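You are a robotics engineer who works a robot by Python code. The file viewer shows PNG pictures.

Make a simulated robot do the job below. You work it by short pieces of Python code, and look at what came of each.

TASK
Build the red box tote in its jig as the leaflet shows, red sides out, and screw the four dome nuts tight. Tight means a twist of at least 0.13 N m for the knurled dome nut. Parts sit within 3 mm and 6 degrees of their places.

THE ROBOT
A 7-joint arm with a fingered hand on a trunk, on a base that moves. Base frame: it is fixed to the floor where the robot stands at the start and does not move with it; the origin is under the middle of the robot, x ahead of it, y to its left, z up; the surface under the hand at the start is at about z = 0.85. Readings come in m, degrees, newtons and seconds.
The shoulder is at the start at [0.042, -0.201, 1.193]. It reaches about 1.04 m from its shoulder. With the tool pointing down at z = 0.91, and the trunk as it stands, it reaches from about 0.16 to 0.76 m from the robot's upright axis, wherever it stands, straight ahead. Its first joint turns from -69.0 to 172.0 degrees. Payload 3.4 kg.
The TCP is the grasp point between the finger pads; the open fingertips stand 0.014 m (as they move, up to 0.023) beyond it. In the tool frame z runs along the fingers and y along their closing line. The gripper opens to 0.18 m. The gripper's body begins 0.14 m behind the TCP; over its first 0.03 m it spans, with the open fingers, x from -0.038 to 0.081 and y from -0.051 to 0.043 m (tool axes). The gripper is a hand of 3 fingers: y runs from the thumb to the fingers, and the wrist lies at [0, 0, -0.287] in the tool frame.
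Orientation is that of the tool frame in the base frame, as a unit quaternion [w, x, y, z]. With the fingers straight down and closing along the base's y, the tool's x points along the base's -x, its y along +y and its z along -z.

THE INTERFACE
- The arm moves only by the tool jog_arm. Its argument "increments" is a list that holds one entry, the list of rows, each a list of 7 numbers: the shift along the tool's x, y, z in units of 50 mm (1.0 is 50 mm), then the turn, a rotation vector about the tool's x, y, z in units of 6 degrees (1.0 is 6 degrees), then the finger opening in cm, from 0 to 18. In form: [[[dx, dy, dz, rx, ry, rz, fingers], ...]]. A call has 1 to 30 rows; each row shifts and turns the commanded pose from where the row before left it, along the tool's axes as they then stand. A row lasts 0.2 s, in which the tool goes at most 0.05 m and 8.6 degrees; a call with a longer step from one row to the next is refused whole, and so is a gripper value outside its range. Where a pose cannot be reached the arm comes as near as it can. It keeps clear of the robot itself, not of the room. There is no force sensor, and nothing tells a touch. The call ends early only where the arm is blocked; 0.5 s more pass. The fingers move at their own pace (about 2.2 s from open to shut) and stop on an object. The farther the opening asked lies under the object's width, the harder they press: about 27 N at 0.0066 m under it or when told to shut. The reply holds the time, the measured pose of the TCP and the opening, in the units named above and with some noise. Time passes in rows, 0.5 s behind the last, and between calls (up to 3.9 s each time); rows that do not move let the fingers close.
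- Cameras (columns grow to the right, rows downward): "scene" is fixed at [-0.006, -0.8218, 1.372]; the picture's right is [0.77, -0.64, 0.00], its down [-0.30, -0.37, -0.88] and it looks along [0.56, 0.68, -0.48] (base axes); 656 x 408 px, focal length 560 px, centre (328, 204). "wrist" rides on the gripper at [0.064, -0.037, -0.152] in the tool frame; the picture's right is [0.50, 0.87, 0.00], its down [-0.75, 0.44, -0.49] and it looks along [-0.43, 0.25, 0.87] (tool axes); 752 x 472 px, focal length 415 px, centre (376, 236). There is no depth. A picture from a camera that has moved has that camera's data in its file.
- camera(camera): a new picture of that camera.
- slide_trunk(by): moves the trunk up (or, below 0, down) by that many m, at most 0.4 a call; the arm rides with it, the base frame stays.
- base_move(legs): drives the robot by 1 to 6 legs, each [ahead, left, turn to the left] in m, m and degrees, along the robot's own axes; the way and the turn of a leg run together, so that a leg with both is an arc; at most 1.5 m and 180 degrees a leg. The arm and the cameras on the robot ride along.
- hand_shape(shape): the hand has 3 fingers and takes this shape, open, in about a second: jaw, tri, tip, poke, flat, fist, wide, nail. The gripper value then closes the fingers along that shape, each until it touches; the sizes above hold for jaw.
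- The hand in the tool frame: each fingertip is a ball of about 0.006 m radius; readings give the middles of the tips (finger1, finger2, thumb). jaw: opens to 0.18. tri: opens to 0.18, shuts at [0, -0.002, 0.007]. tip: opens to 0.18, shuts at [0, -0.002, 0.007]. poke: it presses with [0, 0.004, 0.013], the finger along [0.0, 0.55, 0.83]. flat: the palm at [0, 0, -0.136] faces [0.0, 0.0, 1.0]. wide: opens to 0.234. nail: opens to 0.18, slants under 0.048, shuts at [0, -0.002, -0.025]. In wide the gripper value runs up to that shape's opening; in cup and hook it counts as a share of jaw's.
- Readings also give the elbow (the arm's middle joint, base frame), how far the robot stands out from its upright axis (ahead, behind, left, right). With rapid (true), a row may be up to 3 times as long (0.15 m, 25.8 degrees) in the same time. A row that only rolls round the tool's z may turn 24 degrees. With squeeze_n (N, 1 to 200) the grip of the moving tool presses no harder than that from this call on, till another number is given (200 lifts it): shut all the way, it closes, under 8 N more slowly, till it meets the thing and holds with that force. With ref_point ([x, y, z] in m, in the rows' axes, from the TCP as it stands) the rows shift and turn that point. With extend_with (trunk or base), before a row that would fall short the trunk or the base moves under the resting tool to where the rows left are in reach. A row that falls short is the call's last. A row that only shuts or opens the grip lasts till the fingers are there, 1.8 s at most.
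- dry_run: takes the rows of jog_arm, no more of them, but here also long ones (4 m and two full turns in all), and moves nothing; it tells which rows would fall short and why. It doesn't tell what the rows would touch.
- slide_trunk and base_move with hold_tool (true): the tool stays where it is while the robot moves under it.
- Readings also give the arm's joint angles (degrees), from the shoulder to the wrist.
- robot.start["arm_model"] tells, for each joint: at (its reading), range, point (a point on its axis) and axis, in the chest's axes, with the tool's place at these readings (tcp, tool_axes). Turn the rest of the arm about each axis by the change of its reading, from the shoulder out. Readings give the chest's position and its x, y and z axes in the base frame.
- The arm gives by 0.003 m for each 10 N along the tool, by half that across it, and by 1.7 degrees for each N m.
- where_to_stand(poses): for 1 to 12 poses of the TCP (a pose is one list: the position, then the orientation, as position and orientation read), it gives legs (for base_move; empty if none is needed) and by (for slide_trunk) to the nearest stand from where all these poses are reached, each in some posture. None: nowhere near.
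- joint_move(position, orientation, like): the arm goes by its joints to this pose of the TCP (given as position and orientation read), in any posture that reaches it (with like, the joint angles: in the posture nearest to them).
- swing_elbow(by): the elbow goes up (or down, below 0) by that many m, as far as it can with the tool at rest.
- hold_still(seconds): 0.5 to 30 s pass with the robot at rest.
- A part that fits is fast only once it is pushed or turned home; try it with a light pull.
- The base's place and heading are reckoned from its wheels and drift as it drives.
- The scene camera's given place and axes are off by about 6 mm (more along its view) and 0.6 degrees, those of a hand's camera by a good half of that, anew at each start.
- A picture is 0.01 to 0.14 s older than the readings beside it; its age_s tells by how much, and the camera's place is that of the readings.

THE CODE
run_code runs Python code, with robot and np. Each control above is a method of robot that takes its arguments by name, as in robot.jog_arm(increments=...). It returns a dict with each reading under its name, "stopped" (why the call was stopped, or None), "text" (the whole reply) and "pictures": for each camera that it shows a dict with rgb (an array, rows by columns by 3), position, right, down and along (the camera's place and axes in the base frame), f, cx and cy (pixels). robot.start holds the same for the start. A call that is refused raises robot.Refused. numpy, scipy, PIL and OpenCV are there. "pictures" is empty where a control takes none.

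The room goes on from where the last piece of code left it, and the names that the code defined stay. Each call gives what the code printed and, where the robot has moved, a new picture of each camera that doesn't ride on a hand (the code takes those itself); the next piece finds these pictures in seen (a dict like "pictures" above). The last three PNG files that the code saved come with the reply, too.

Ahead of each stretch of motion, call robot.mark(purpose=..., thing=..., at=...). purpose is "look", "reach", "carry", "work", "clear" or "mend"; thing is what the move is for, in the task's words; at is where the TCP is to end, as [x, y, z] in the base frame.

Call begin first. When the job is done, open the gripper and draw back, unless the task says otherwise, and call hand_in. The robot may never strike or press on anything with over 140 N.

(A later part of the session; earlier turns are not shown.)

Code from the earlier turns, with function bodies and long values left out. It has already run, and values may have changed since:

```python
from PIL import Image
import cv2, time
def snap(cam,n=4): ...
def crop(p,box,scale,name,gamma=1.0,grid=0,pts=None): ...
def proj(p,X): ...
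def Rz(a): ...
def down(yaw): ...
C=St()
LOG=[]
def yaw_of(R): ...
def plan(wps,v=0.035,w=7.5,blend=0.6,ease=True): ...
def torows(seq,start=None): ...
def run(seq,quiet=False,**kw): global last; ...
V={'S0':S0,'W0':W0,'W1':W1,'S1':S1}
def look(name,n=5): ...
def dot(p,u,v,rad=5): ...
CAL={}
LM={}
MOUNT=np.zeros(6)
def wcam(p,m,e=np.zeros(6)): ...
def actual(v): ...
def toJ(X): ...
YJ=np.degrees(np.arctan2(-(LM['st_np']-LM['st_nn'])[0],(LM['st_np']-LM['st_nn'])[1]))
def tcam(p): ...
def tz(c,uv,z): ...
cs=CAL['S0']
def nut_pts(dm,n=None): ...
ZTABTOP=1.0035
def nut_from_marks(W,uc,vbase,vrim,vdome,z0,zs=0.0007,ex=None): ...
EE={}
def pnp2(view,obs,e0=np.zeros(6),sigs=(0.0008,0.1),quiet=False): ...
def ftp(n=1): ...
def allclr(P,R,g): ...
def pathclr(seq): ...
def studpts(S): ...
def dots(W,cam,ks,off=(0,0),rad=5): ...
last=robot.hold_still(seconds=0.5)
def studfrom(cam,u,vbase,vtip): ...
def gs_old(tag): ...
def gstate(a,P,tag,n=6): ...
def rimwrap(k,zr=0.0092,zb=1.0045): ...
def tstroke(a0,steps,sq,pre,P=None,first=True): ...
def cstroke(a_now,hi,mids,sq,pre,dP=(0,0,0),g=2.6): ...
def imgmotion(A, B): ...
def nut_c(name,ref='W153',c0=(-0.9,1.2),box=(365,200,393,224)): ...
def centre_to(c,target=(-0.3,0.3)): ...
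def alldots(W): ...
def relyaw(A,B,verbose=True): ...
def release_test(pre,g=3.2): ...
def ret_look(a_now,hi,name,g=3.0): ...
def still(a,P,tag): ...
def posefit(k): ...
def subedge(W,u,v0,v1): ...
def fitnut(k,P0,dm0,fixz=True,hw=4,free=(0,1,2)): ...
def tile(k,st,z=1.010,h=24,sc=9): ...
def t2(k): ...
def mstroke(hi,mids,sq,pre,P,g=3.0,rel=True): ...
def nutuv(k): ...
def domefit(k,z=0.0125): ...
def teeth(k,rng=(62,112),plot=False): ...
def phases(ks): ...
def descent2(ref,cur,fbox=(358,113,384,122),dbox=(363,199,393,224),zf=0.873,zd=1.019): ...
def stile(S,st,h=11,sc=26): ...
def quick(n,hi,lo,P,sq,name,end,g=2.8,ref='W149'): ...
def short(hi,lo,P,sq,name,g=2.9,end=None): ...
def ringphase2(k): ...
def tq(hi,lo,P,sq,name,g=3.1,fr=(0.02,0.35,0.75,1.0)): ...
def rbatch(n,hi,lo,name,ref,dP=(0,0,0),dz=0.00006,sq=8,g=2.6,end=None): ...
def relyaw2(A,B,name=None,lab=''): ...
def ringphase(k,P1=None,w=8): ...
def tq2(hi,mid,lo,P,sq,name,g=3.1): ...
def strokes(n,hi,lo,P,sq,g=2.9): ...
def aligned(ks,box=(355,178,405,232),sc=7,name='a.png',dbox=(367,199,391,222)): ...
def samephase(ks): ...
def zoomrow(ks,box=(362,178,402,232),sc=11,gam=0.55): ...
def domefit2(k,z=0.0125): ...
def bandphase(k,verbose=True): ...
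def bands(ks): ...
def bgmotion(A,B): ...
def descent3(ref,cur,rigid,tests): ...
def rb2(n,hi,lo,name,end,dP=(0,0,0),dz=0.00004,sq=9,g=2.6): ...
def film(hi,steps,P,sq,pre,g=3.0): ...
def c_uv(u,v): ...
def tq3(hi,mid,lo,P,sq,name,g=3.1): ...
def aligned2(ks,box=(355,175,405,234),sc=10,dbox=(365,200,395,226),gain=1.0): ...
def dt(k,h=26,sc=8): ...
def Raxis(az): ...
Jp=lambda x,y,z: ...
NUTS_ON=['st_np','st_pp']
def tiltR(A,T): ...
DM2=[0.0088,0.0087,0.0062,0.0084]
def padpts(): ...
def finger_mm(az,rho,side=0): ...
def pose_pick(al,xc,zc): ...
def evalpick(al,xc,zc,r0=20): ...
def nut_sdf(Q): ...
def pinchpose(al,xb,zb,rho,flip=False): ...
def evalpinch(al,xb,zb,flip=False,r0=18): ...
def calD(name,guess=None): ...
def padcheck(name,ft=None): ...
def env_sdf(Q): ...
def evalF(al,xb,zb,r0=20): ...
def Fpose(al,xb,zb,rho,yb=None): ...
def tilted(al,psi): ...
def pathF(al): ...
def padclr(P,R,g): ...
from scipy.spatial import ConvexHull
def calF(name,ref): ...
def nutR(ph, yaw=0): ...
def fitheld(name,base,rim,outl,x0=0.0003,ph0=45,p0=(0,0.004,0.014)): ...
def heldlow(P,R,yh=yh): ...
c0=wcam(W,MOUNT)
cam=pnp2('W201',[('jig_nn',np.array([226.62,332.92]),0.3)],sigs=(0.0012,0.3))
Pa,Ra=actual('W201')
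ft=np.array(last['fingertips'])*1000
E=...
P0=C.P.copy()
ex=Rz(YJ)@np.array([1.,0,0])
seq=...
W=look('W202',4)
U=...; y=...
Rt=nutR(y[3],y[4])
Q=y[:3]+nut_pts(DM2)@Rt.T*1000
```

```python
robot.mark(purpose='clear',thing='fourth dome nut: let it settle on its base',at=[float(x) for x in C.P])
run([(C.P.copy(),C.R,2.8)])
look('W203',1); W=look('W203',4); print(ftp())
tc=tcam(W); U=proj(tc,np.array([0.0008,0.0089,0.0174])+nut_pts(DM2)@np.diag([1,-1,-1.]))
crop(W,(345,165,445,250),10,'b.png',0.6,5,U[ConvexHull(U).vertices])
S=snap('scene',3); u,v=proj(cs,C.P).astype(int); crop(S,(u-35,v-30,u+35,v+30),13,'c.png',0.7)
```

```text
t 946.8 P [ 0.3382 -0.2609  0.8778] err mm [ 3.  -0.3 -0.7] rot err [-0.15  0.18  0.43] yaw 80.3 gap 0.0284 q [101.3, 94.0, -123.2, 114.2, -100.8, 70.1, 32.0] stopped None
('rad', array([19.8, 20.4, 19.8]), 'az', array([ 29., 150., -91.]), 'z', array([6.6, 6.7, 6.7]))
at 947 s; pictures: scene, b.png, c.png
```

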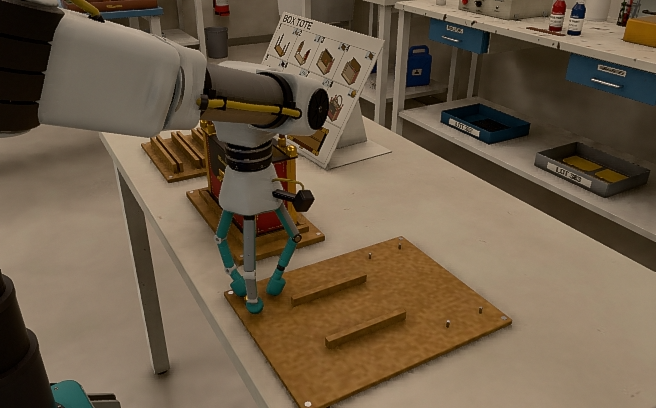

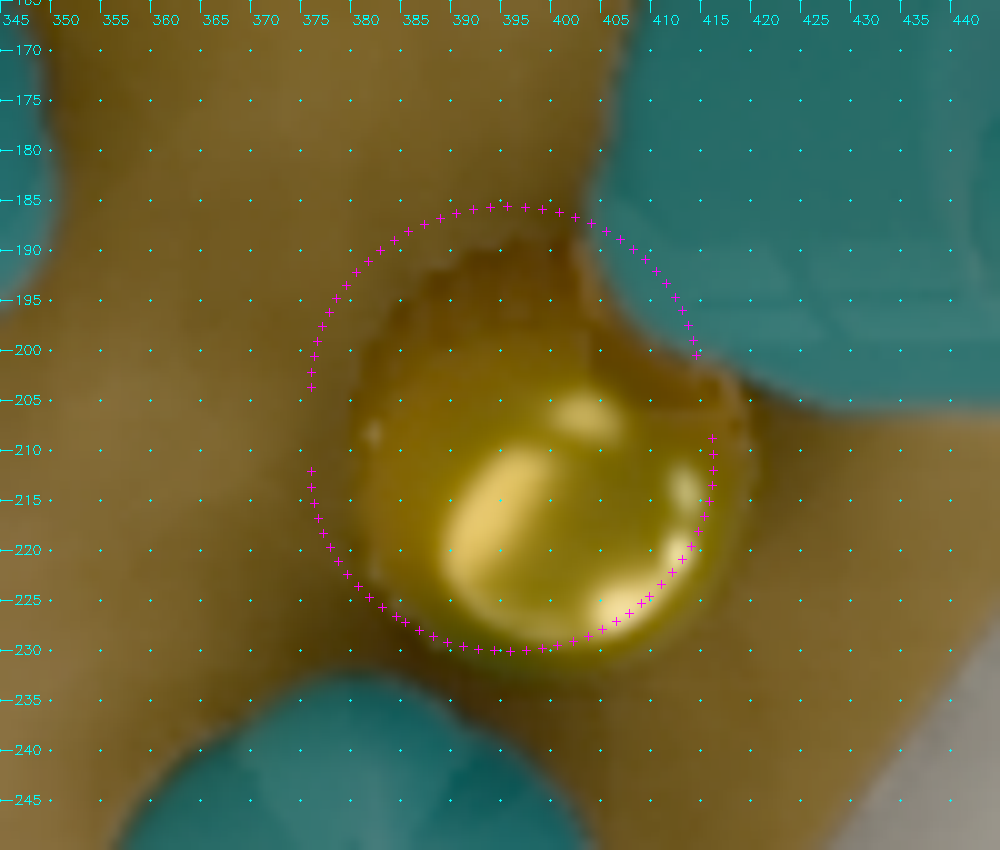

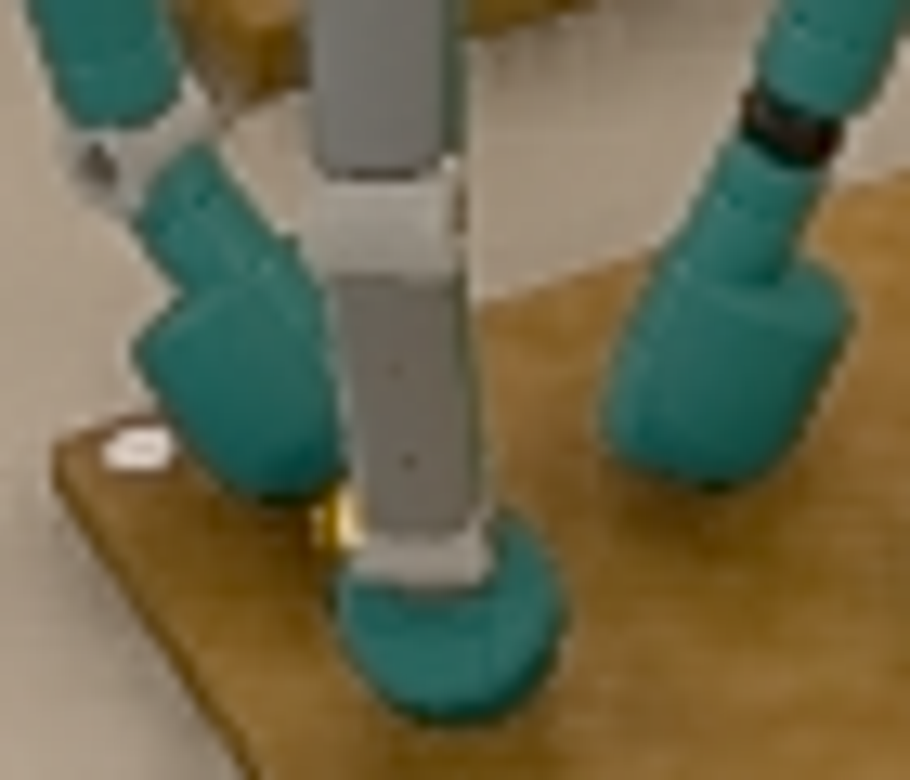

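```python
P0=C.P.copy(); d=C.R@np.array([0.00065,0.0101,0]); PN=P0+d+[0,0,-0.0028]
robot.mark(purpose='reach',thing='fourth dome nut',at=[float(x) for x in PN])
run([(P0+d*f+[0,0,dz],C.R,2.8) for f,dz in ((0.3,0),(0.7,-0.0004),(0.95,-0.0016),(1,-0.0028))])
look('W204',1); W=look('W204',4); print(ftp())
tc=tcam(W); U=proj(tc,np.array([0.0,0.001,0.016])+nut_pts(DM2)@np.diag([1,-1,-1.]))
crop(W,(335,160,425,240),11,'b.png',0.6,5,U[ConvexHull(U).vertices])
```

```text
t 948.0 P [ 0.3289 -0.2598  0.8738] err mm [ 3.8 -0.3 -1.9] rot err [-0.15  0.18  0.43] yaw 80.3 gap 0.0279 q [100.6, 95.4, -123.1, 115.5, -101.7, 70.0, 32.2] stopped None
('rad', array([20.9, 21.2, 19.8]), 'az', array([ 31., 149., -91.]), 'z', array([6.5, 6.3, 6.7]))
at 948 s; pictures: scene, b.png
```

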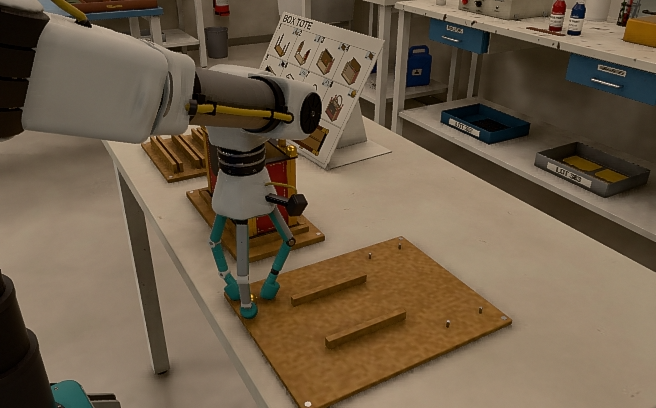

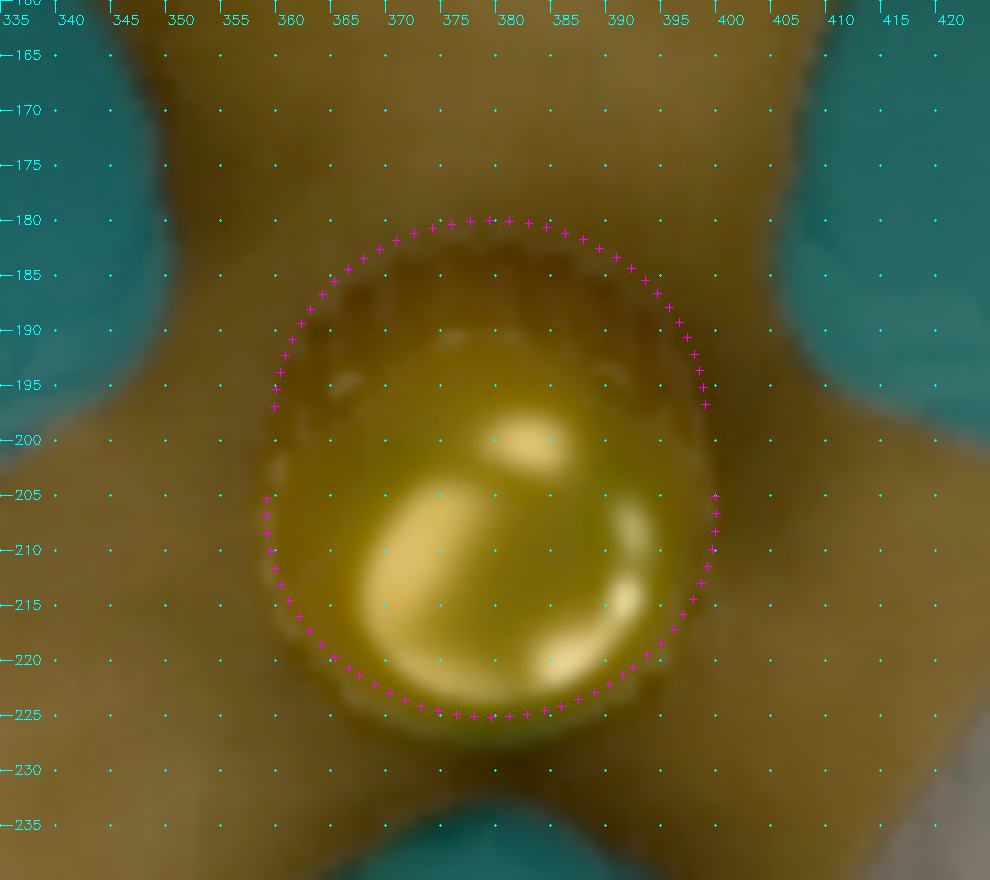

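```python
run([(C.P.copy(),C.R,0)],squeeze_n=8)
look('W205',1); W=look('W205',4); print(ftp())
crop(W,(335,160,425,240),11,'b.png',0.6,5)
print(NUTS_ON, LM['st_nn'], ZTABTOP)
for i in range(186,205):
    P,R,g,r=LOG[i]; print(i,r['clock'],P.round(4),round(yaw_of(R),1),g,((np.array(r['position'])-P)*1000).round(1),r['finger_gap'])
```

```text
t 949.2 P [ 0.3284 -0.2596  0.8735] err mm [ 3.3 -0.1 -2.2] rot err [-0.15  0.18  0.43] yaw 80.3 gap 0.0142 q [100.6, 95.4, -123.1, 115.6, -101.8, 69.9, 32.2] stopped None
('rad', array([12.5, 14. , 10.8]), 'az', array([ 28., 153., -92.]), 'z', array([6.7, 7.1, 5.8]))
['st_np', 'st_pp'] [ 0.4151 -0.124   1.0108] 1.0035
186 499.5 [ 0.4065 -0.0245  1.122 ] -100.1 3.6 [0.  0.4 0.5] 0.0361
187 502.0 [ 0.4367 -0.0298  1.0975] -100.1 2.8 [ 0.7  0.2 -1. ] 0.0291
188 505.1 [ 0.3596 -0.0565  0.8856] -95.0 3.0 [ 1.2 -0.3 -0.5] 0.0299
189 507.3 [ 0.3611 -0.0555  0.8645] -95.0 0 [ 0.8  0.3 -1. ] 0.0159
190 508.4 [ 0.3591 -0.0555  0.8845] -95.0 0 [ 2.6  0.7 -2. ] 0.0156
191 511.4 [0.4477 0.0647 1.0505] -39.0 0 [ 1.4 -0.1 -1.9] 0.0143
192 512.6 [0.4467 0.0642 1.0285] -39.0 0 [ 0.3 -0.2  0.1] 0.014
193 513.2 [0.4472 0.0639 1.0242] -39.0 0 [0.3 0.9 0.2] 0.0138
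194 516.8 [0.4483 0.0652 1.021 ] -39.3 2.4 [-0.4  1.5 -0.9] 0.0242
195 523.5 [0.4483 0.0652 1.0209] -100.1 0 [ 2.2  1.6 -1.9] 0.015
196 530.3 [0.4483 0.0652 1.0208] -40.3 2.35 [ 0.7 -0.2 -0.6] 0.0234
197 535.7 [0.4483 0.0652 1.0207] -40.3 2.35 [ 1.4  0.5 -1.6] 0.0203
198 542.4 [0.448  0.0649 1.0206] -100.1 0 [ 1.9  0.8 -1.7] 0.017
199 549.0 [0.448  0.0649 1.0205] -40.3 2.55 [ 1.   1.7 -2.4] 0.0242
200 555.6 [0.448  0.0649 1.0203] -100.1 0 [ 0.5  2.3 -2.8] 0.0168
201 557.5 [0.448  0.0649 1.0203] -40.3 2.55 [ 0.7  1.8 -2.6] 0.0268
202 564.1 [0.448  0.0649 1.0202] -100.1 0 [ 2.7  0.9 -0.7] 0.0181
203 570.8 [0.448  0.0649 1.0201] -40.3 2.5 [ 1.7  1.3 -1.7] 0.0263
204 576.2 [0.448  0.0649 1.02  ] -40.3 2.5 [ 1.6  1.4 -1.6] 0.0245
at 949 s; pictures: scene, b.png
```

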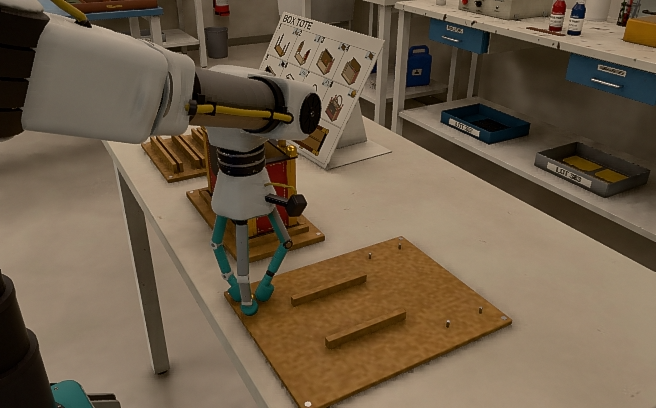

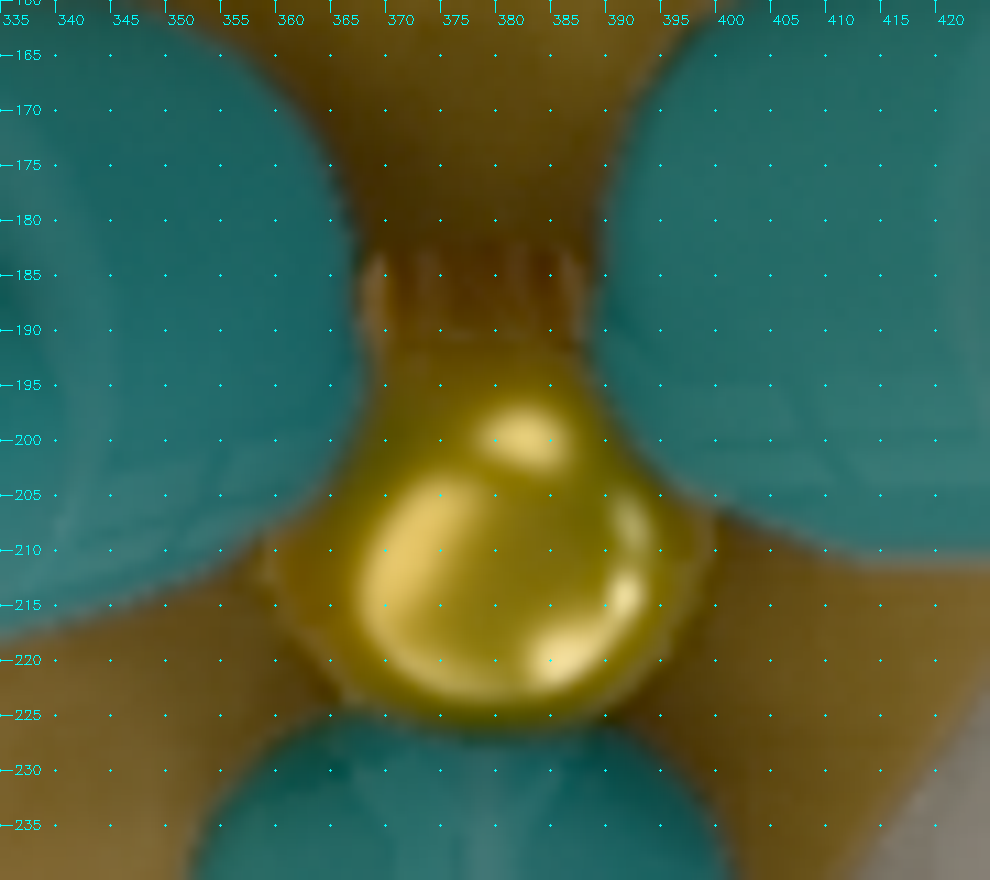

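```python
NUTS_ON=['st_np','st_pp','st_pn']
ST=LM['st_nn'].copy(); PH=np.r_[ST[:2],1.0505]
w=[(C.P+[0,0,0.025],C.R,0,0.012),(Jp(-75,-200,1.01),down(115),0,0.04),(Jp(-48,-140,1.06),down(130),0,0.03),(PH,down(134),0,0.02)]
seq=plan(w,v=0.04,w=8); pathclr(seq); print(robot.dry_run(increments=[torows(seq)])['text'])
for a in (140,134,120,100,84,78): print(a,allclr(np.r_[ST[:2],1.0205],down(a),2.9))
```

```text
[ 0.3251 -0.2595  0.8818] 80 0.0 [168. 126. 175. 142. 108.]
[ 0.3255 -0.2592  0.8928] 80 0.0 [166. 125. 172. 143. 110.]
[ 0.3286 -0.2559  0.909 ] 83 0.0 [161. 123. 163. 141. 111.]
[ 0.336  -0.2481  0.9313] 90 0.0 [155. 118. 145. 136. 114.]
[ 0.3444 -0.2393  0.9552] 97 0.0 [141. 103. 128. 130. 121.]
[ 0.3529 -0.2303  0.9792] 105 0.0 [126.  91. 118. 128. 134.]
[ 0.3619 -0.2202  1.0023] 112 0.0 [112.  80. 111. 128. 149.]
[ 0.3732 -0.205   1.0223] 119 0.0 [ 96.  70. 102. 127. 163.]
[ 0.3859 -0.1864  1.0398] 124 0.0 [ 78.  61.  92. 124. 177.]
[ 0.3977 -0.1676  1.0535] 129 0.0 [ 61.  54.  88. 123. 190.]
[ 0.406  -0.1496  1.0559] 131 0.0 [ 44.  47.  83. 116. 192.]
[ 0.4118 -0.1333  1.0527] 133 0.0 [ 29.  42.  78. 106. 189.]
[ 0.4151 -0.124   1.0505] 134 0 [ 21.  40.  76. 101. 187.]
every row is in reach
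fingertips at the last pose, as now bent (base frame): [[0.42, -0.135, 1.042], [0.404, -0.119, 1.042], [0.425, -0.116, 1.043]]
140 [ 13.  10.  64.  72. 157.]
134 [ 16.  10.  61.  72. 157.]
120 [ 23.  10.  53.  72. 157.]
100 [ 23.  10.  42.  72. 157.]
84 [ 15.  10.  37.  72. 157.]
78 [ 12.  10.  37.  72. 157.]
at 949 s; pictures: scene
```

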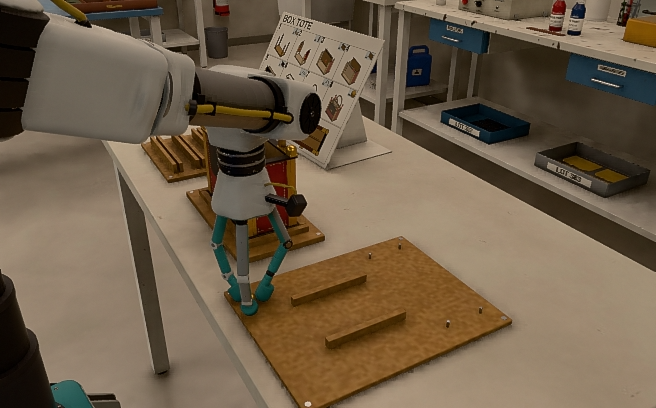

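```python
robot.mark(purpose='carry',thing='fourth dome nut onto the near front stud',at=[float(ST[0]),float(ST[1]),1.0242])
run(seq)
look('W206',1); W=look('W206',6); print(ftp())
c0=wcam(W,MOUNT); ks=[k for k in LM if k.startswith(('board','jig','st_')) and (LM[k]-c0['position'])@c0['along']>0.05 and 5<proj(c0,LM[k])[0]<747 and 5<proj(c0,LM[k])[1]<467]
print({k:proj(c0,LM[k]).round(1) for k in ks})
crop(W,(0,0,752,472),1.6,'a.png',0.7,0,np.array([proj(c0,LM[k]) for k in ks]))
crop(W,(340,120,420,235),8,'b.png',0.6,5,proj(c0,studpts(ST)))
```

```text
t 952.4 P [ 0.4159 -0.1233  1.0502] err mm [ 0.8  0.7 -0.3] rot err [-0.21  0.09  0.2 ] yaw 134.2 gap 0.0132 q [112.0, 72.7, -110.4, 116.9, -84.7, 87.6, -1.4] stopped None
('rad', array([12.7, 14.5, 10.6]), 'az', array([ 30., 148., -88.]), 'z', array([7.4, 7.8, 6.8]))
{'board_np': array([510.5, 189.5]), 'jig_nn': array([421. , 144.1]), 'jig_np': array([121.2, 174.7]), 'st_nn': array([377.1, 182. ]), 'st_np': array([  9.2, 218. ])}
at 952 s; pictures: scene, a.png, b.png
```

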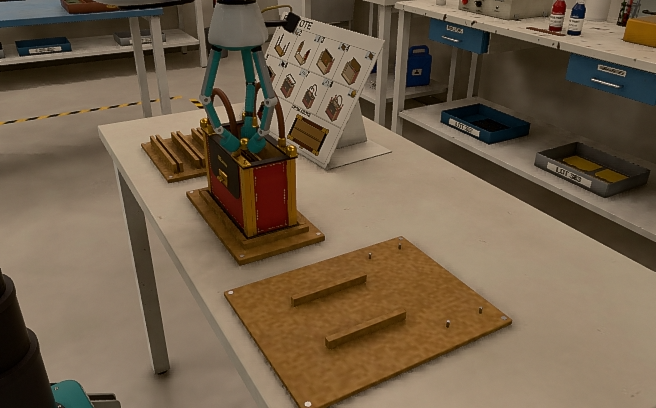

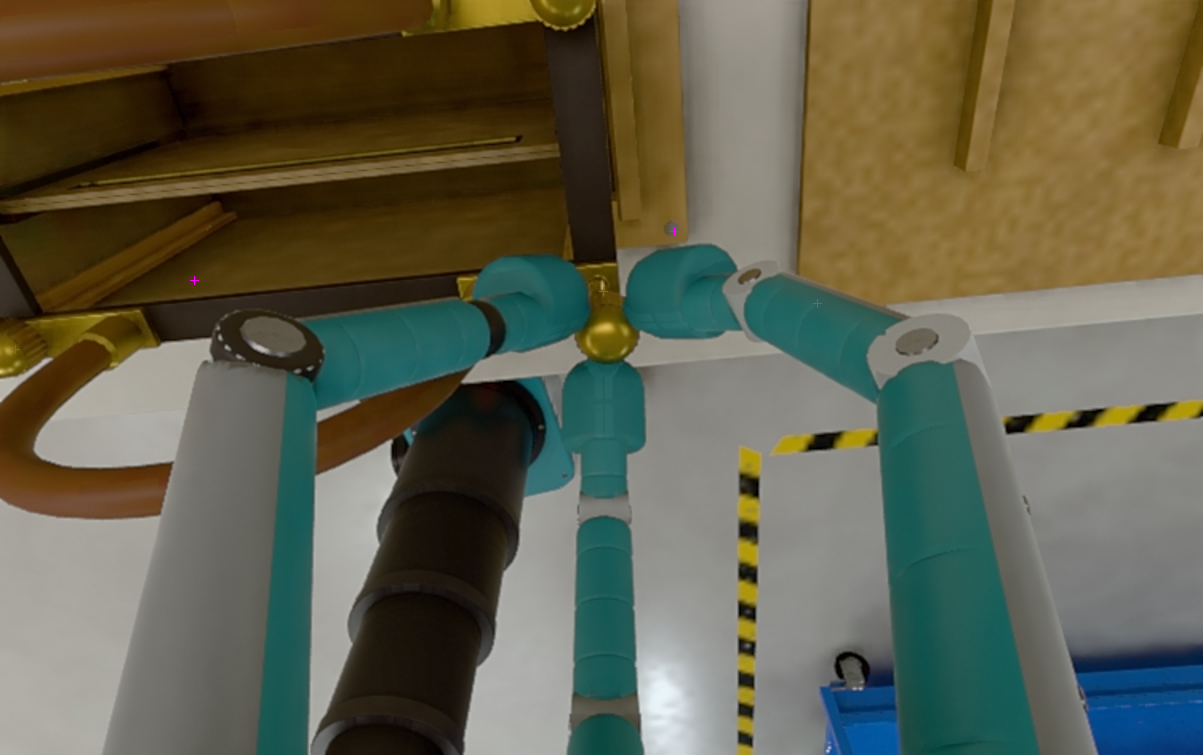

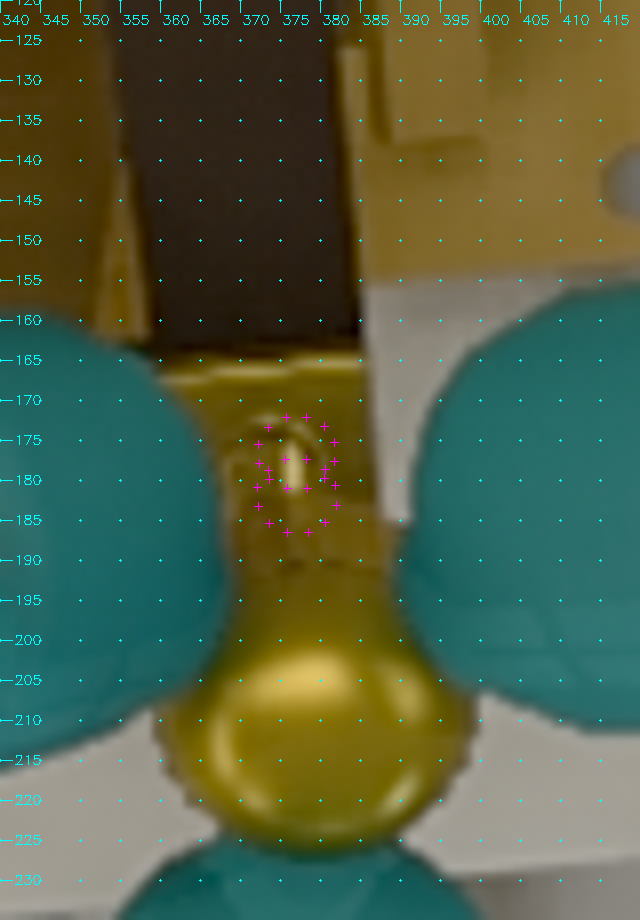

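```python
obs=dots(W,c0,['jig_nn'],off=(-1,-1),rad=6); cam=pnp2('W206',obs); Pa,Ra=actual('W206'); print('actual-cmd',(Pa-C.P)*1000)
W8=snap('wrist',16); W8['cmd']=W['cmd']; W8['read']=W['read']
a=crop(W8,(360,160,395,200),24,'t.png',0.6,2,proj(cam,studpts(ST)))
sub=W8['rgb'][160:200,360:395].mean(2); sub=np.clip((sub-np.percentile(sub,2))/(np.percentile(sub,90)-np.percentile(sub,2)),0,1)
b=np.repeat((cv2.resize(sub,None,fx=24,fy=24,interpolation=cv2.INTER_CUBIC).clip(0,1)*255).astype(np.uint8)[:,:,None],3,2)
Image.fromarray(np.hstack([a,b])).save('a.png')
S=snap('scene',6); u,v=proj(cs,ST).astype(int); crop(S,(u-25,v-30,u+25,v+15),18,'c.png',0.7,0,[proj(cs,ST)])
```

```text
jig_nn [421.08 143.01] [ 0.13 -1.1 ]
W206 e [-0.679   0.2562  0.166 ] [ 0.0114  0.0294 -0.0064] res [-0.   0.2]
actual-cmd [ 0.8822 -0.3665 -1.3204]
at 952 s; pictures: t.png, a.png, c.png
```

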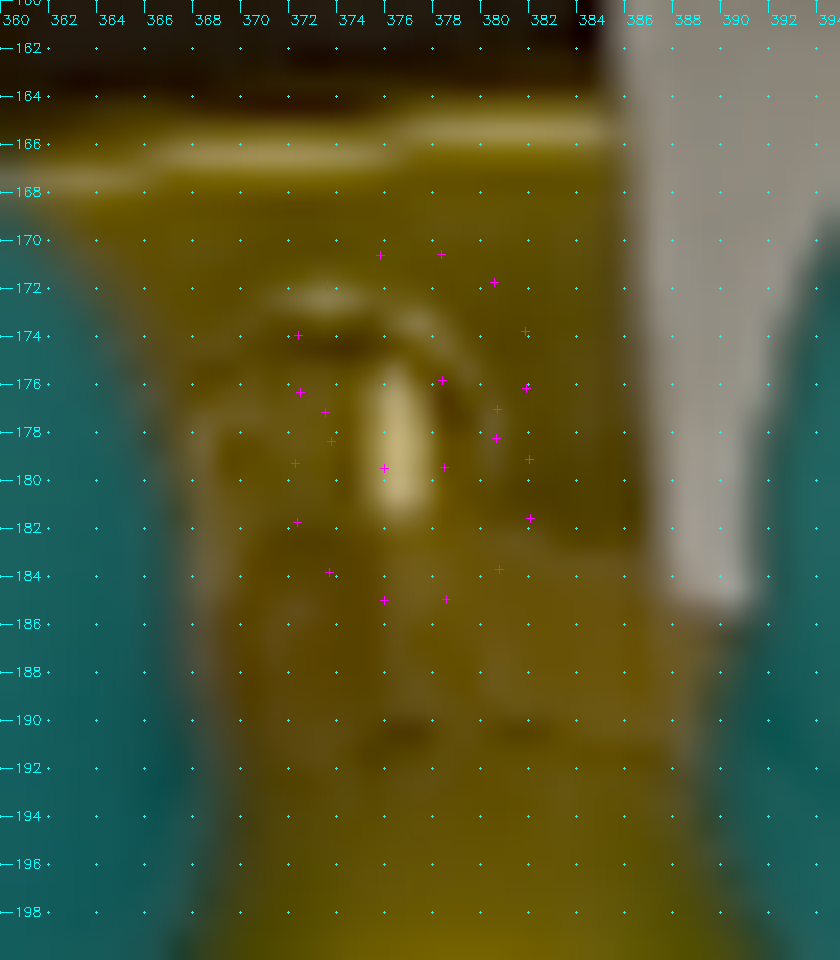

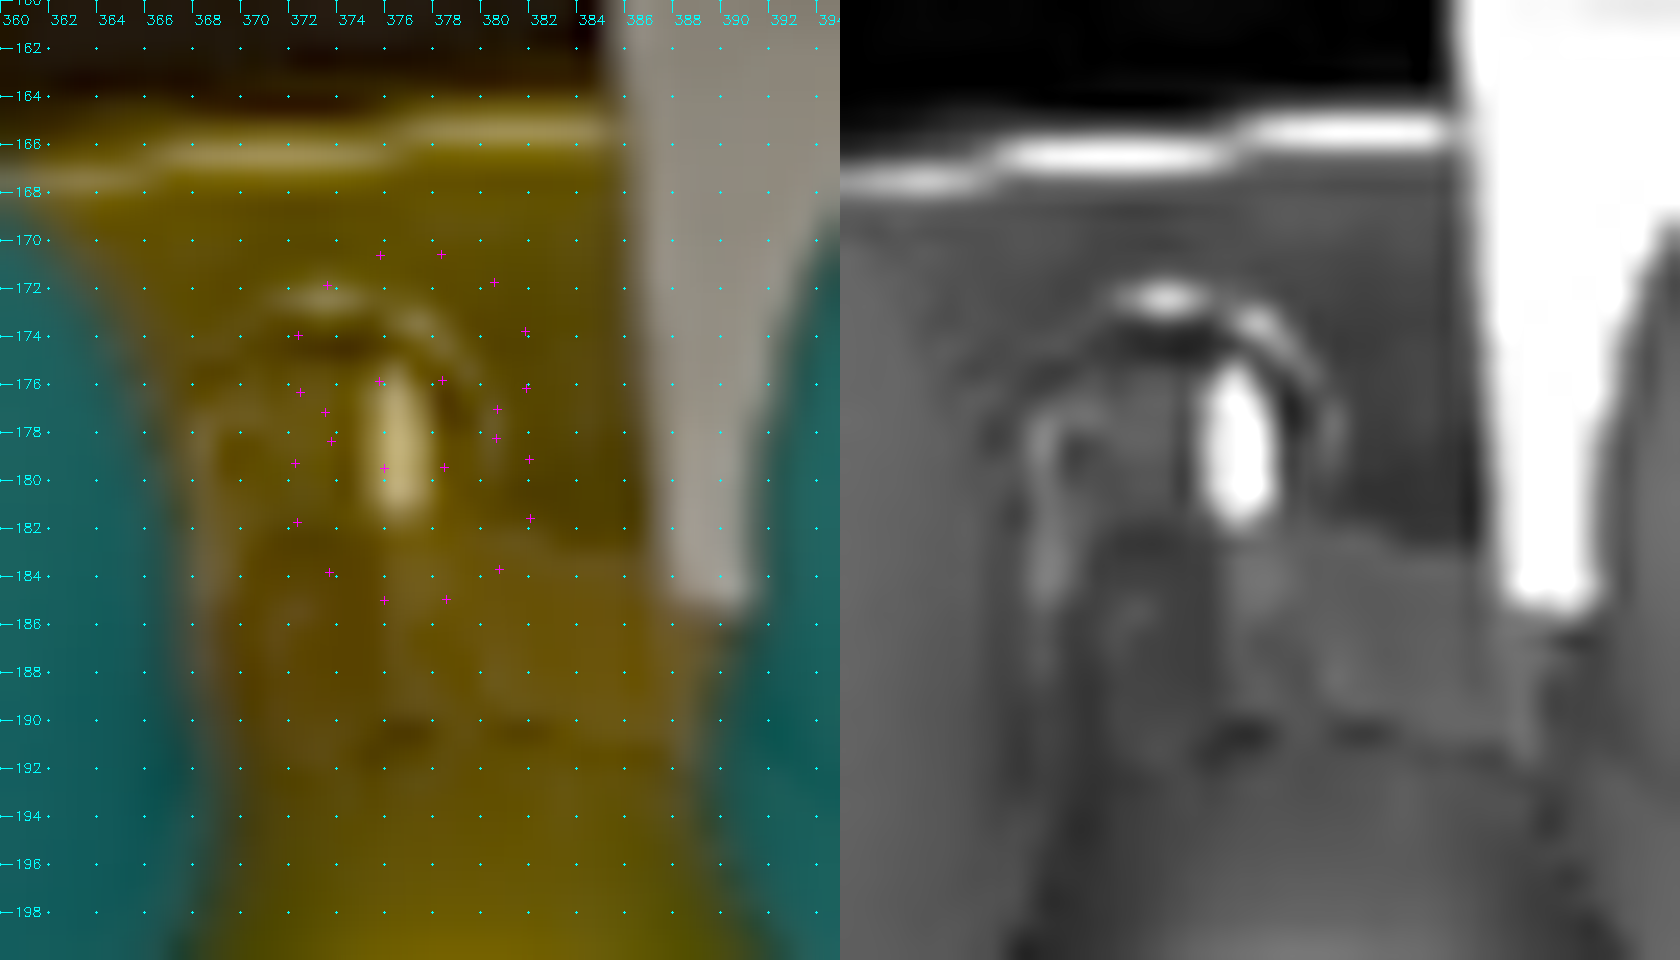

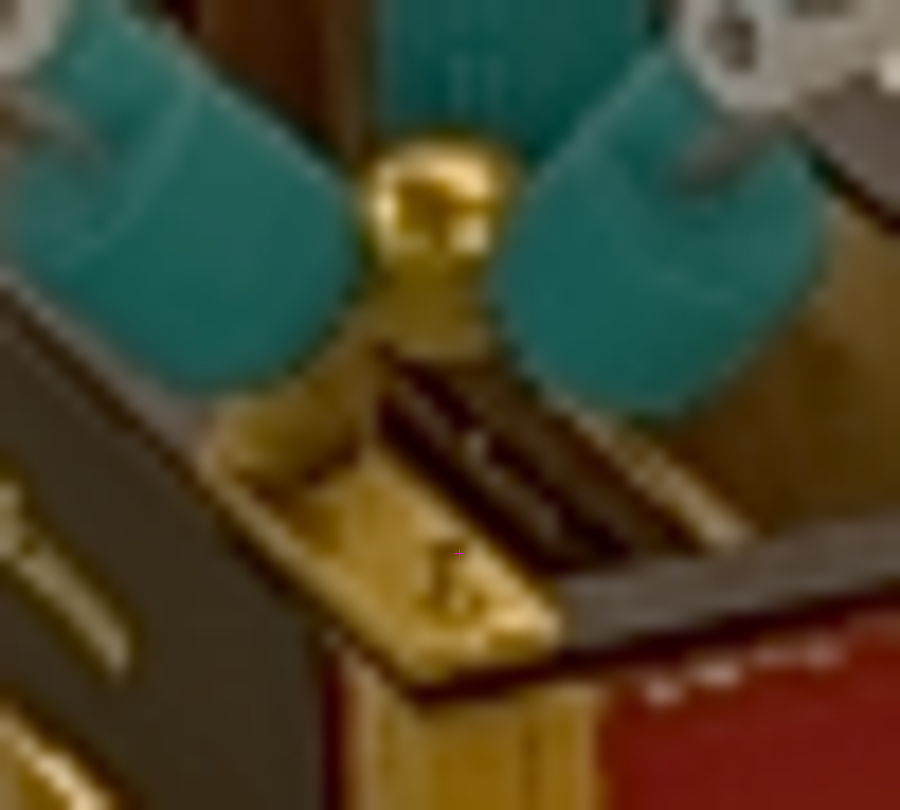

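```python
ST2=studfrom(cam,374.0,174.7,180.6); ring_c=tz(cam,np.array([374.2,178.3]),1.0035)
print('stud',ST2,'J',toJ(ST2)*1000,'ring',ring_c,'old',ST)
crop(W8,(352,178,406,234),16,'b.png',0.6,2)
yn=nut_from_marks(W,379.3,181.9,190.6,227.2,0.0147)
Nw=Pa+Ra@yn; print('nut base world',Nw,'to stud',(ST2-Nw)*1000)
# second view of the stud: scene camera
print(proj(cs,ST2)-proj(cs,ST), proj(cs,Nw)-[u-25,v-30], (proj(cs,ST2)-[u-25,v-30])*18,(proj(cs,Nw)-[u-25,v-30])*18)
```

```text
stud from foot/tip [array([ 0.4134, -0.1218]), array([ 0.4131, -0.1217])]
stud [ 0.4132 -0.1217  1.0108] J [ -43.2946  -95.5936 1010.8   ] ring [ 0.4138 -0.122   1.0035] old [ 0.4151 -0.124   1.0108]
nut in tool [-0.5733  1.1576 14.7125] [-0.   0.8 -1.   0.2  0. ]
nut base world [ 0.4147 -0.1248  1.0345] to stud [ -1.5105   3.0205 -23.6701]
[-1.7935 -0.148 ] [24.5913 17.0285] [426.9718 550.7756] [442.6426 306.5126]
at 952 s; pictures: b.png
```

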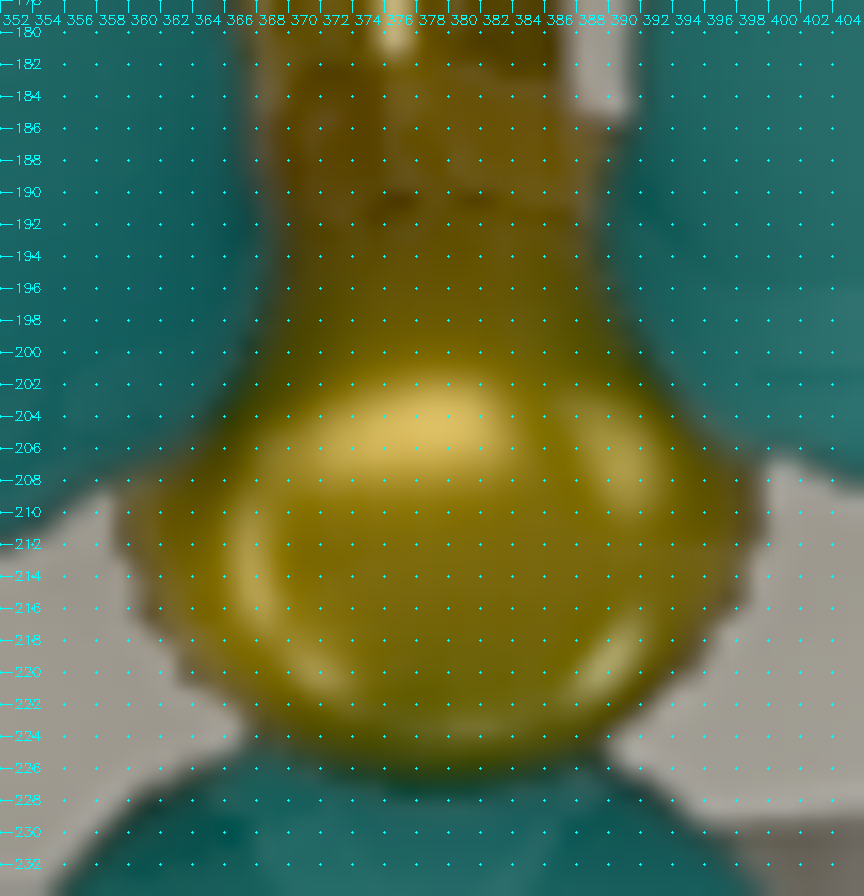

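```python
S=snap('scene',16)
a=crop(S,(u-14,v-22,u+14,v+12),28,'a.png',0.7,2)
print(u,v,proj(cs,ST),proj(cs,ST2),proj(cs,np.r_[ST2[:2],1.0035]),proj(cs,Nw))
for k in ('jig_nn','jig_pn','board_np'):
    p=proj(cs,LM[k]); print(k,p,np.array(dot(S,p[0],p[1],4))-p)
```

```text
245 160 [245.5141 160.7466] [243.7207 160.5986] [244.0254 164.8183] [244.5913 147.0285]
jig_nn [242.1173 255.896 ] [-0.1373  0.064 ]
jig_pn [318.4366 233.5216] [ 1.6134 -1.2416]
board_np [230.4818 291.5499] [-0.2218 -0.3299]
at 952 s; pictures: a.png
```

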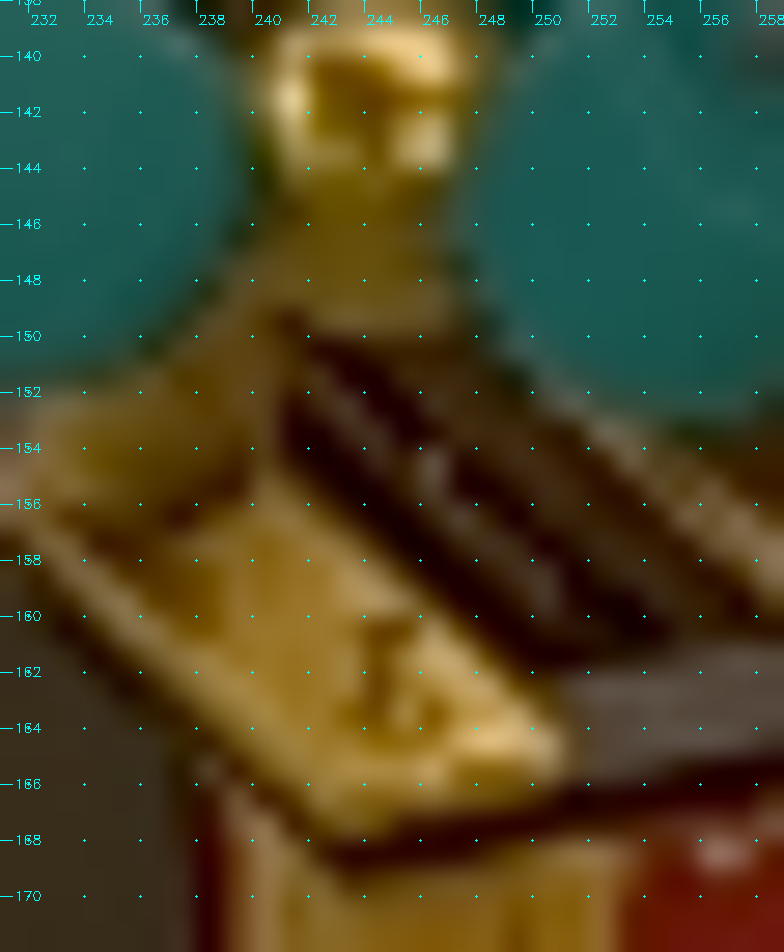

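```python
V['W206']['rgb']=W8['rgb']
P0=C.P.copy(); P1=P0+[-0.0002,0.0027,-0.0202]
run([(P0+(P1-P0)*np.array([min(1,f*1.6),min(1,f*1.6),f]),C.R,0) for f in (0.2,0.55,0.85,1.0)])
look('W207',1); W=look('W207',12); print(ftp())
c0=wcam(W,MOUNT,EE['W206']); obs=dots(W,c0,['jig_nn'],rad=6); cam=pnp2('W207',obs,EE['W206']); Pa,Ra=actual('W207'); print('actual-cmd',(Pa-C.P)*1000)
S7=snap('scene',16)
a=crop(W,(355,155,400,200),20,'t.png',0.6,2); b=crop(S7,(u-14,v-17,u+16,v+13),30,'t.png',0.7,2)
Image.fromarray(np.hstack([a,b])).save('a.png')
```

```text
t 953.5 P [ 0.4174 -0.1207  1.028 ] err mm [ 2.5  0.6 -2.3] rot err [-0.06  0.15  0.2 ] yaw 134.2 gap 0.0131 q [109.7, 72.4, -111.1, 117.2, -86.5, 85.2, -0.7] stopped None
('rad', array([12.2, 14.5, 10.6]), 'az', array([ 29., 148., -88.]), 'z', array([7.1, 7.8, 6.8]))
jig_nn [427.49 149.96] [-0.32  0.06]
W207 e [-0.691   0.05    0.1765] [ 0.0022  0.0301 -0.0046] res [ 0.1 -0. ]
actual-cmd [ 0.4453 -0.0504 -4.2157]
at 954 s; pictures: scene, t.png, a.png
```

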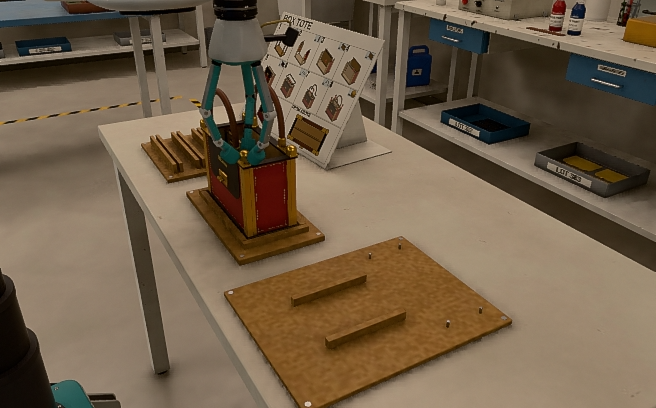

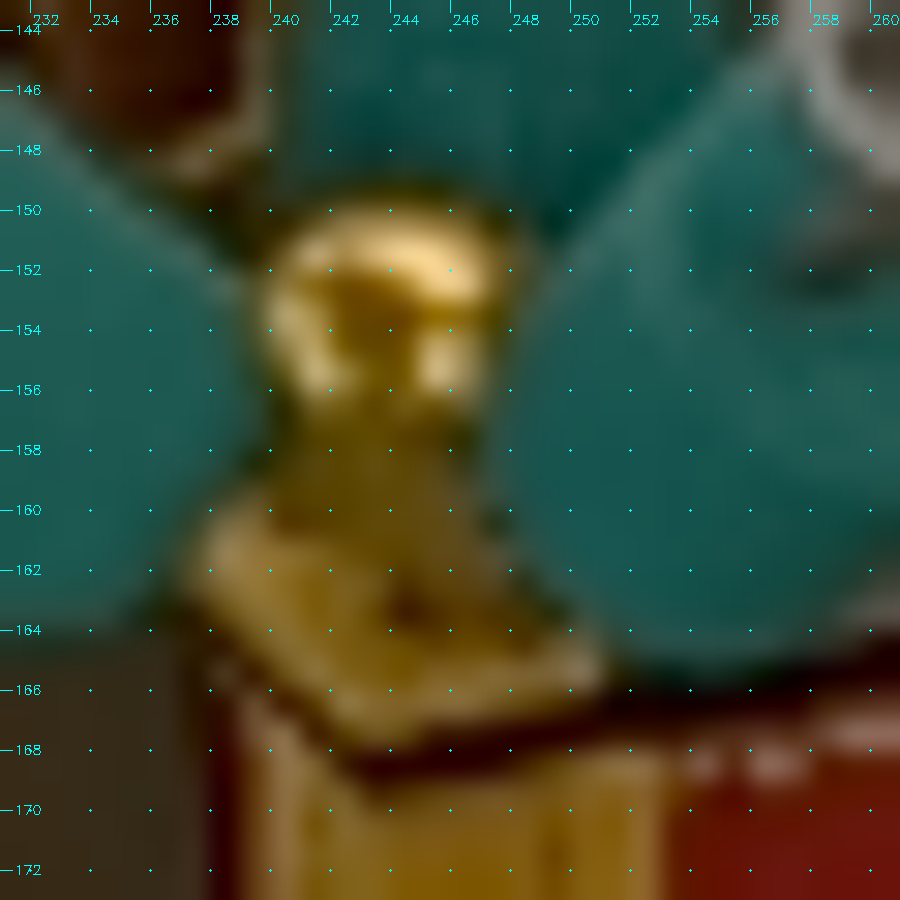

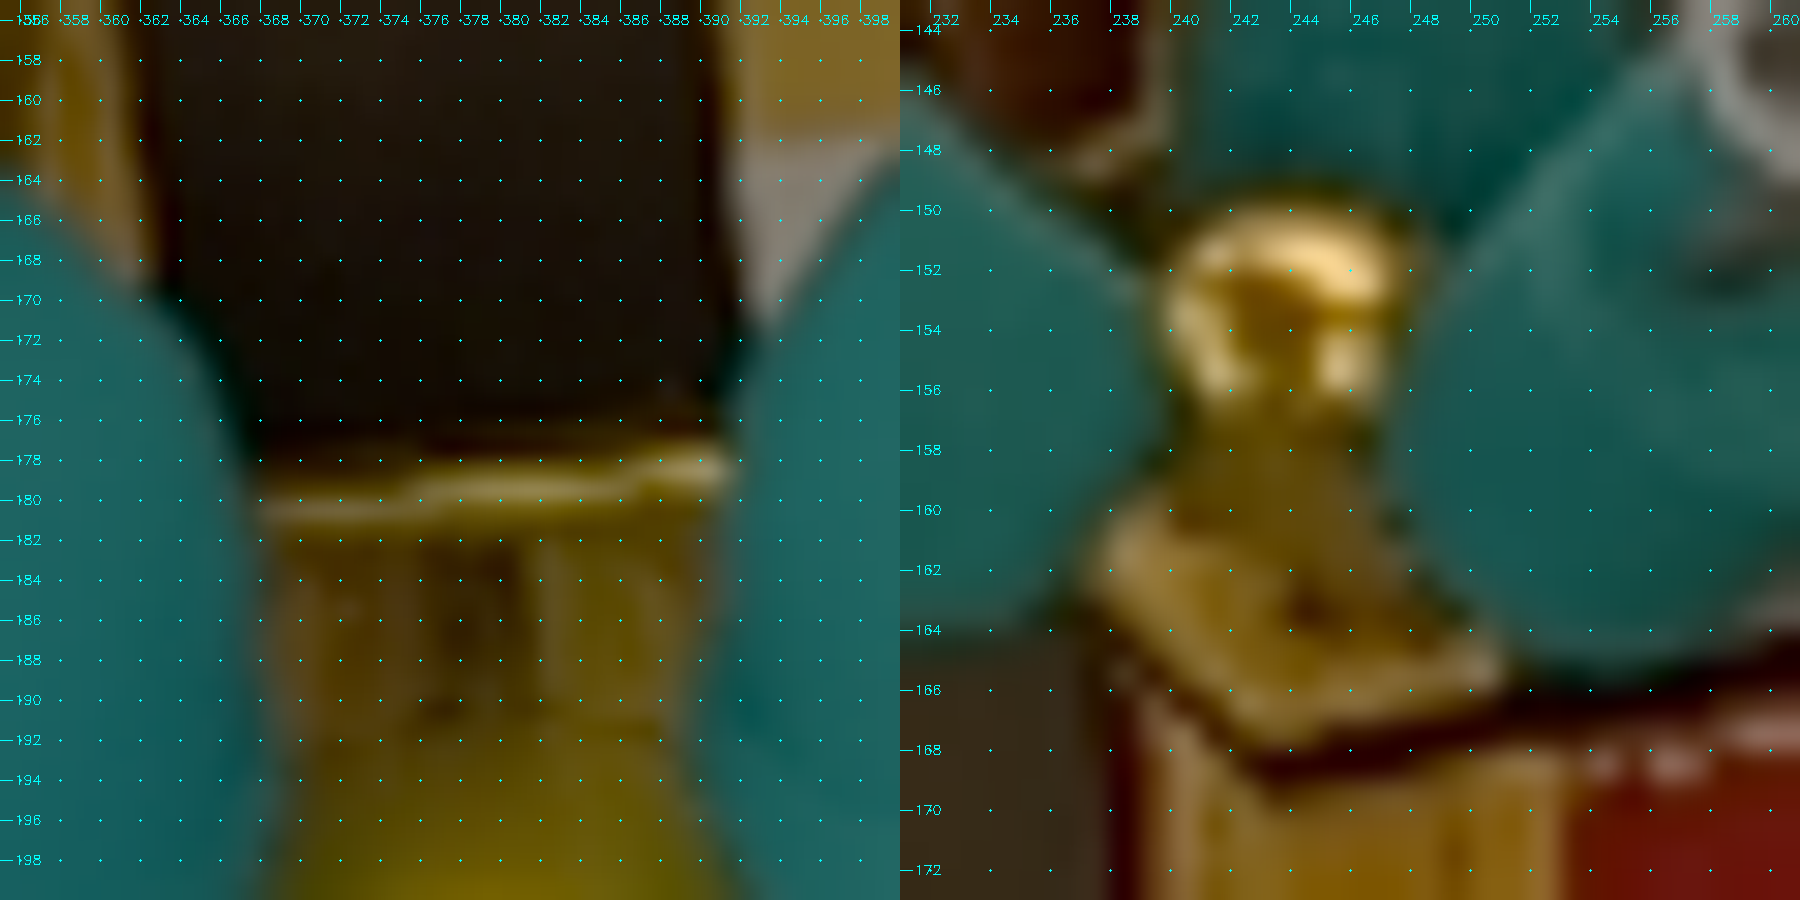

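```python
def edge_u(W,v,u0,u1):
    g=W['rgb'][int(v)-1:int(v)+2,u0:u1].mean(0)[:,2]; lo,hi=g[:3].mean(),g[-3:].mean(); f=np.clip((g-lo)/(hi-lo),0,1); return u1-f.sum()
def line_v(W,u0,u1,v0,v1):
    g=W['rgb'][v0:v1,u0:u1,2].mean(1); g=np.clip(g-np.percentile(g,60),0,None); return (g@(np.arange(v0,v1)+.5))/g.sum()
c6,c7=CAL['W206'],CAL['W207']; W6=V['W206']
e6=(edge_u(W6,159,380,391),159.5); e7=(edge_u(W,165,386,397),165.5); l6=(377,line_v(W6,372,382,162,171)); l7=(381,line_v(W,376,386,175,184)); print(e6,e7,l6,l7)
for dz in (0,0.0012,0.0023):
    zt=1.0035+dz; zf=zt-0.003
    Sx=toJ(tz(c6,np.array([374.1,178.6]),zt))*1000
    dy=(toJ(tz(c7,np.array(e7),zf))-toJ(tz(c6,np.array(e6),zf)))[1]*1000; dx=(toJ(tz(c7,np.array(l7),zt))-toJ(tz(c6,np.array(l6),zt)))[0]*1000
    Nw=Pa+Ra@yn; print(dz,'stud',Sx.round(1),'shift seen',round(dx,1),round(dy,1),'nut',(toJ(Nw)*1000).round(1),'nut->stud J',(Sx+[dx,dy,0]-toJ(Nw)*1000).round(1))
```

```text
(np.float64(385.57751241678113), 159.5) (np.float64(392.1115519609339), 165.5) (377, np.float64(165.88054050174068)) (381, np.float64(179.54813753581658))
0 stud [ -42.8  -95.7 1003.5] shift seen 0.5 -0.1 nut [ -42.4  -95.4 1011.4] nut->stud J [ 0.2 -0.4 -7.9]
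0.0012 stud [ -42.3  -95.8 1004.7] shift seen 0.6 -0.1 nut [ -42.4  -95.4 1011.4] nut->stud J [ 0.7 -0.5 -6.7]
0.0023 stud [ -41.9  -95.8 1005.8] shift seen 0.6 -0.1 nut [ -42.4  -95.4 1011.4] nut->stud J [ 1.2 -0.5 -5.6]
at 954 s; pictures: none, as the robot has not moved
```

```python
P0=C.P.copy(); P1=P0+Rz(YJ)@np.array([0.0008,-0.0005,0]); P2=P1+[0,0,-0.0050]
run([(P1,C.R,0),(P1+(P2-P1)*0.35,C.R,0),(P1+(P2-P1)*0.75,C.R,0),(P2,C.R,0)])
look('W208',1); W=look('W208',12); print(ftp())
c0=wcam(W,MOUNT,EE['W207']); obs=dots(W,c0,['jig_nn'],rad=6); cam=pnp2('W208',obs,EE['W207']); Pa,Ra=actual('W208'); print('actual-cmd',(Pa-C.P)*1000,'J',toJ(Pa)*1000)
S8=snap('scene',16)
Image.fromarray(np.hstack([crop(V[k],(352,160,406,234),12,'t.png',0.6,5) for k in ('W207','W208')])).save('a.png')
Image.fromarray(np.hstack([crop(s,(u-14,v-17,u+16,v+13),24,'t.png',0.7,2) for s in (S7,S8)])).save('b.png')
```

```text
t 955.0 P [ 0.417  -0.1223  1.0237] err mm [ 1.4 -0.4 -1.6] rot err [-0.06  0.15  0.2 ] yaw 134.2 gap 0.0131 q [109.2, 72.5, -111.2, 117.3, -86.9, 84.7, -0.7] stopped None
('rad', array([12.2, 14.5, 10.6]), 'az', array([ 29., 148., -88.]), 'z', array([7.1, 7.8, 6.8]))
jig_nn [429.38 152.7 ] [0.41 1.91]
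W208 e [ 0.6469  0.0139 -0.0756] [ 0.0027 -0.0046  0.0018] res [-0.1 -0.3]
actual-cmd [ 0.921   1.5105 -2.5035] J [ -40.2657  -93.7087 1022.7965]
at 955 s; pictures: scene, a.png, t.png, b.png
```

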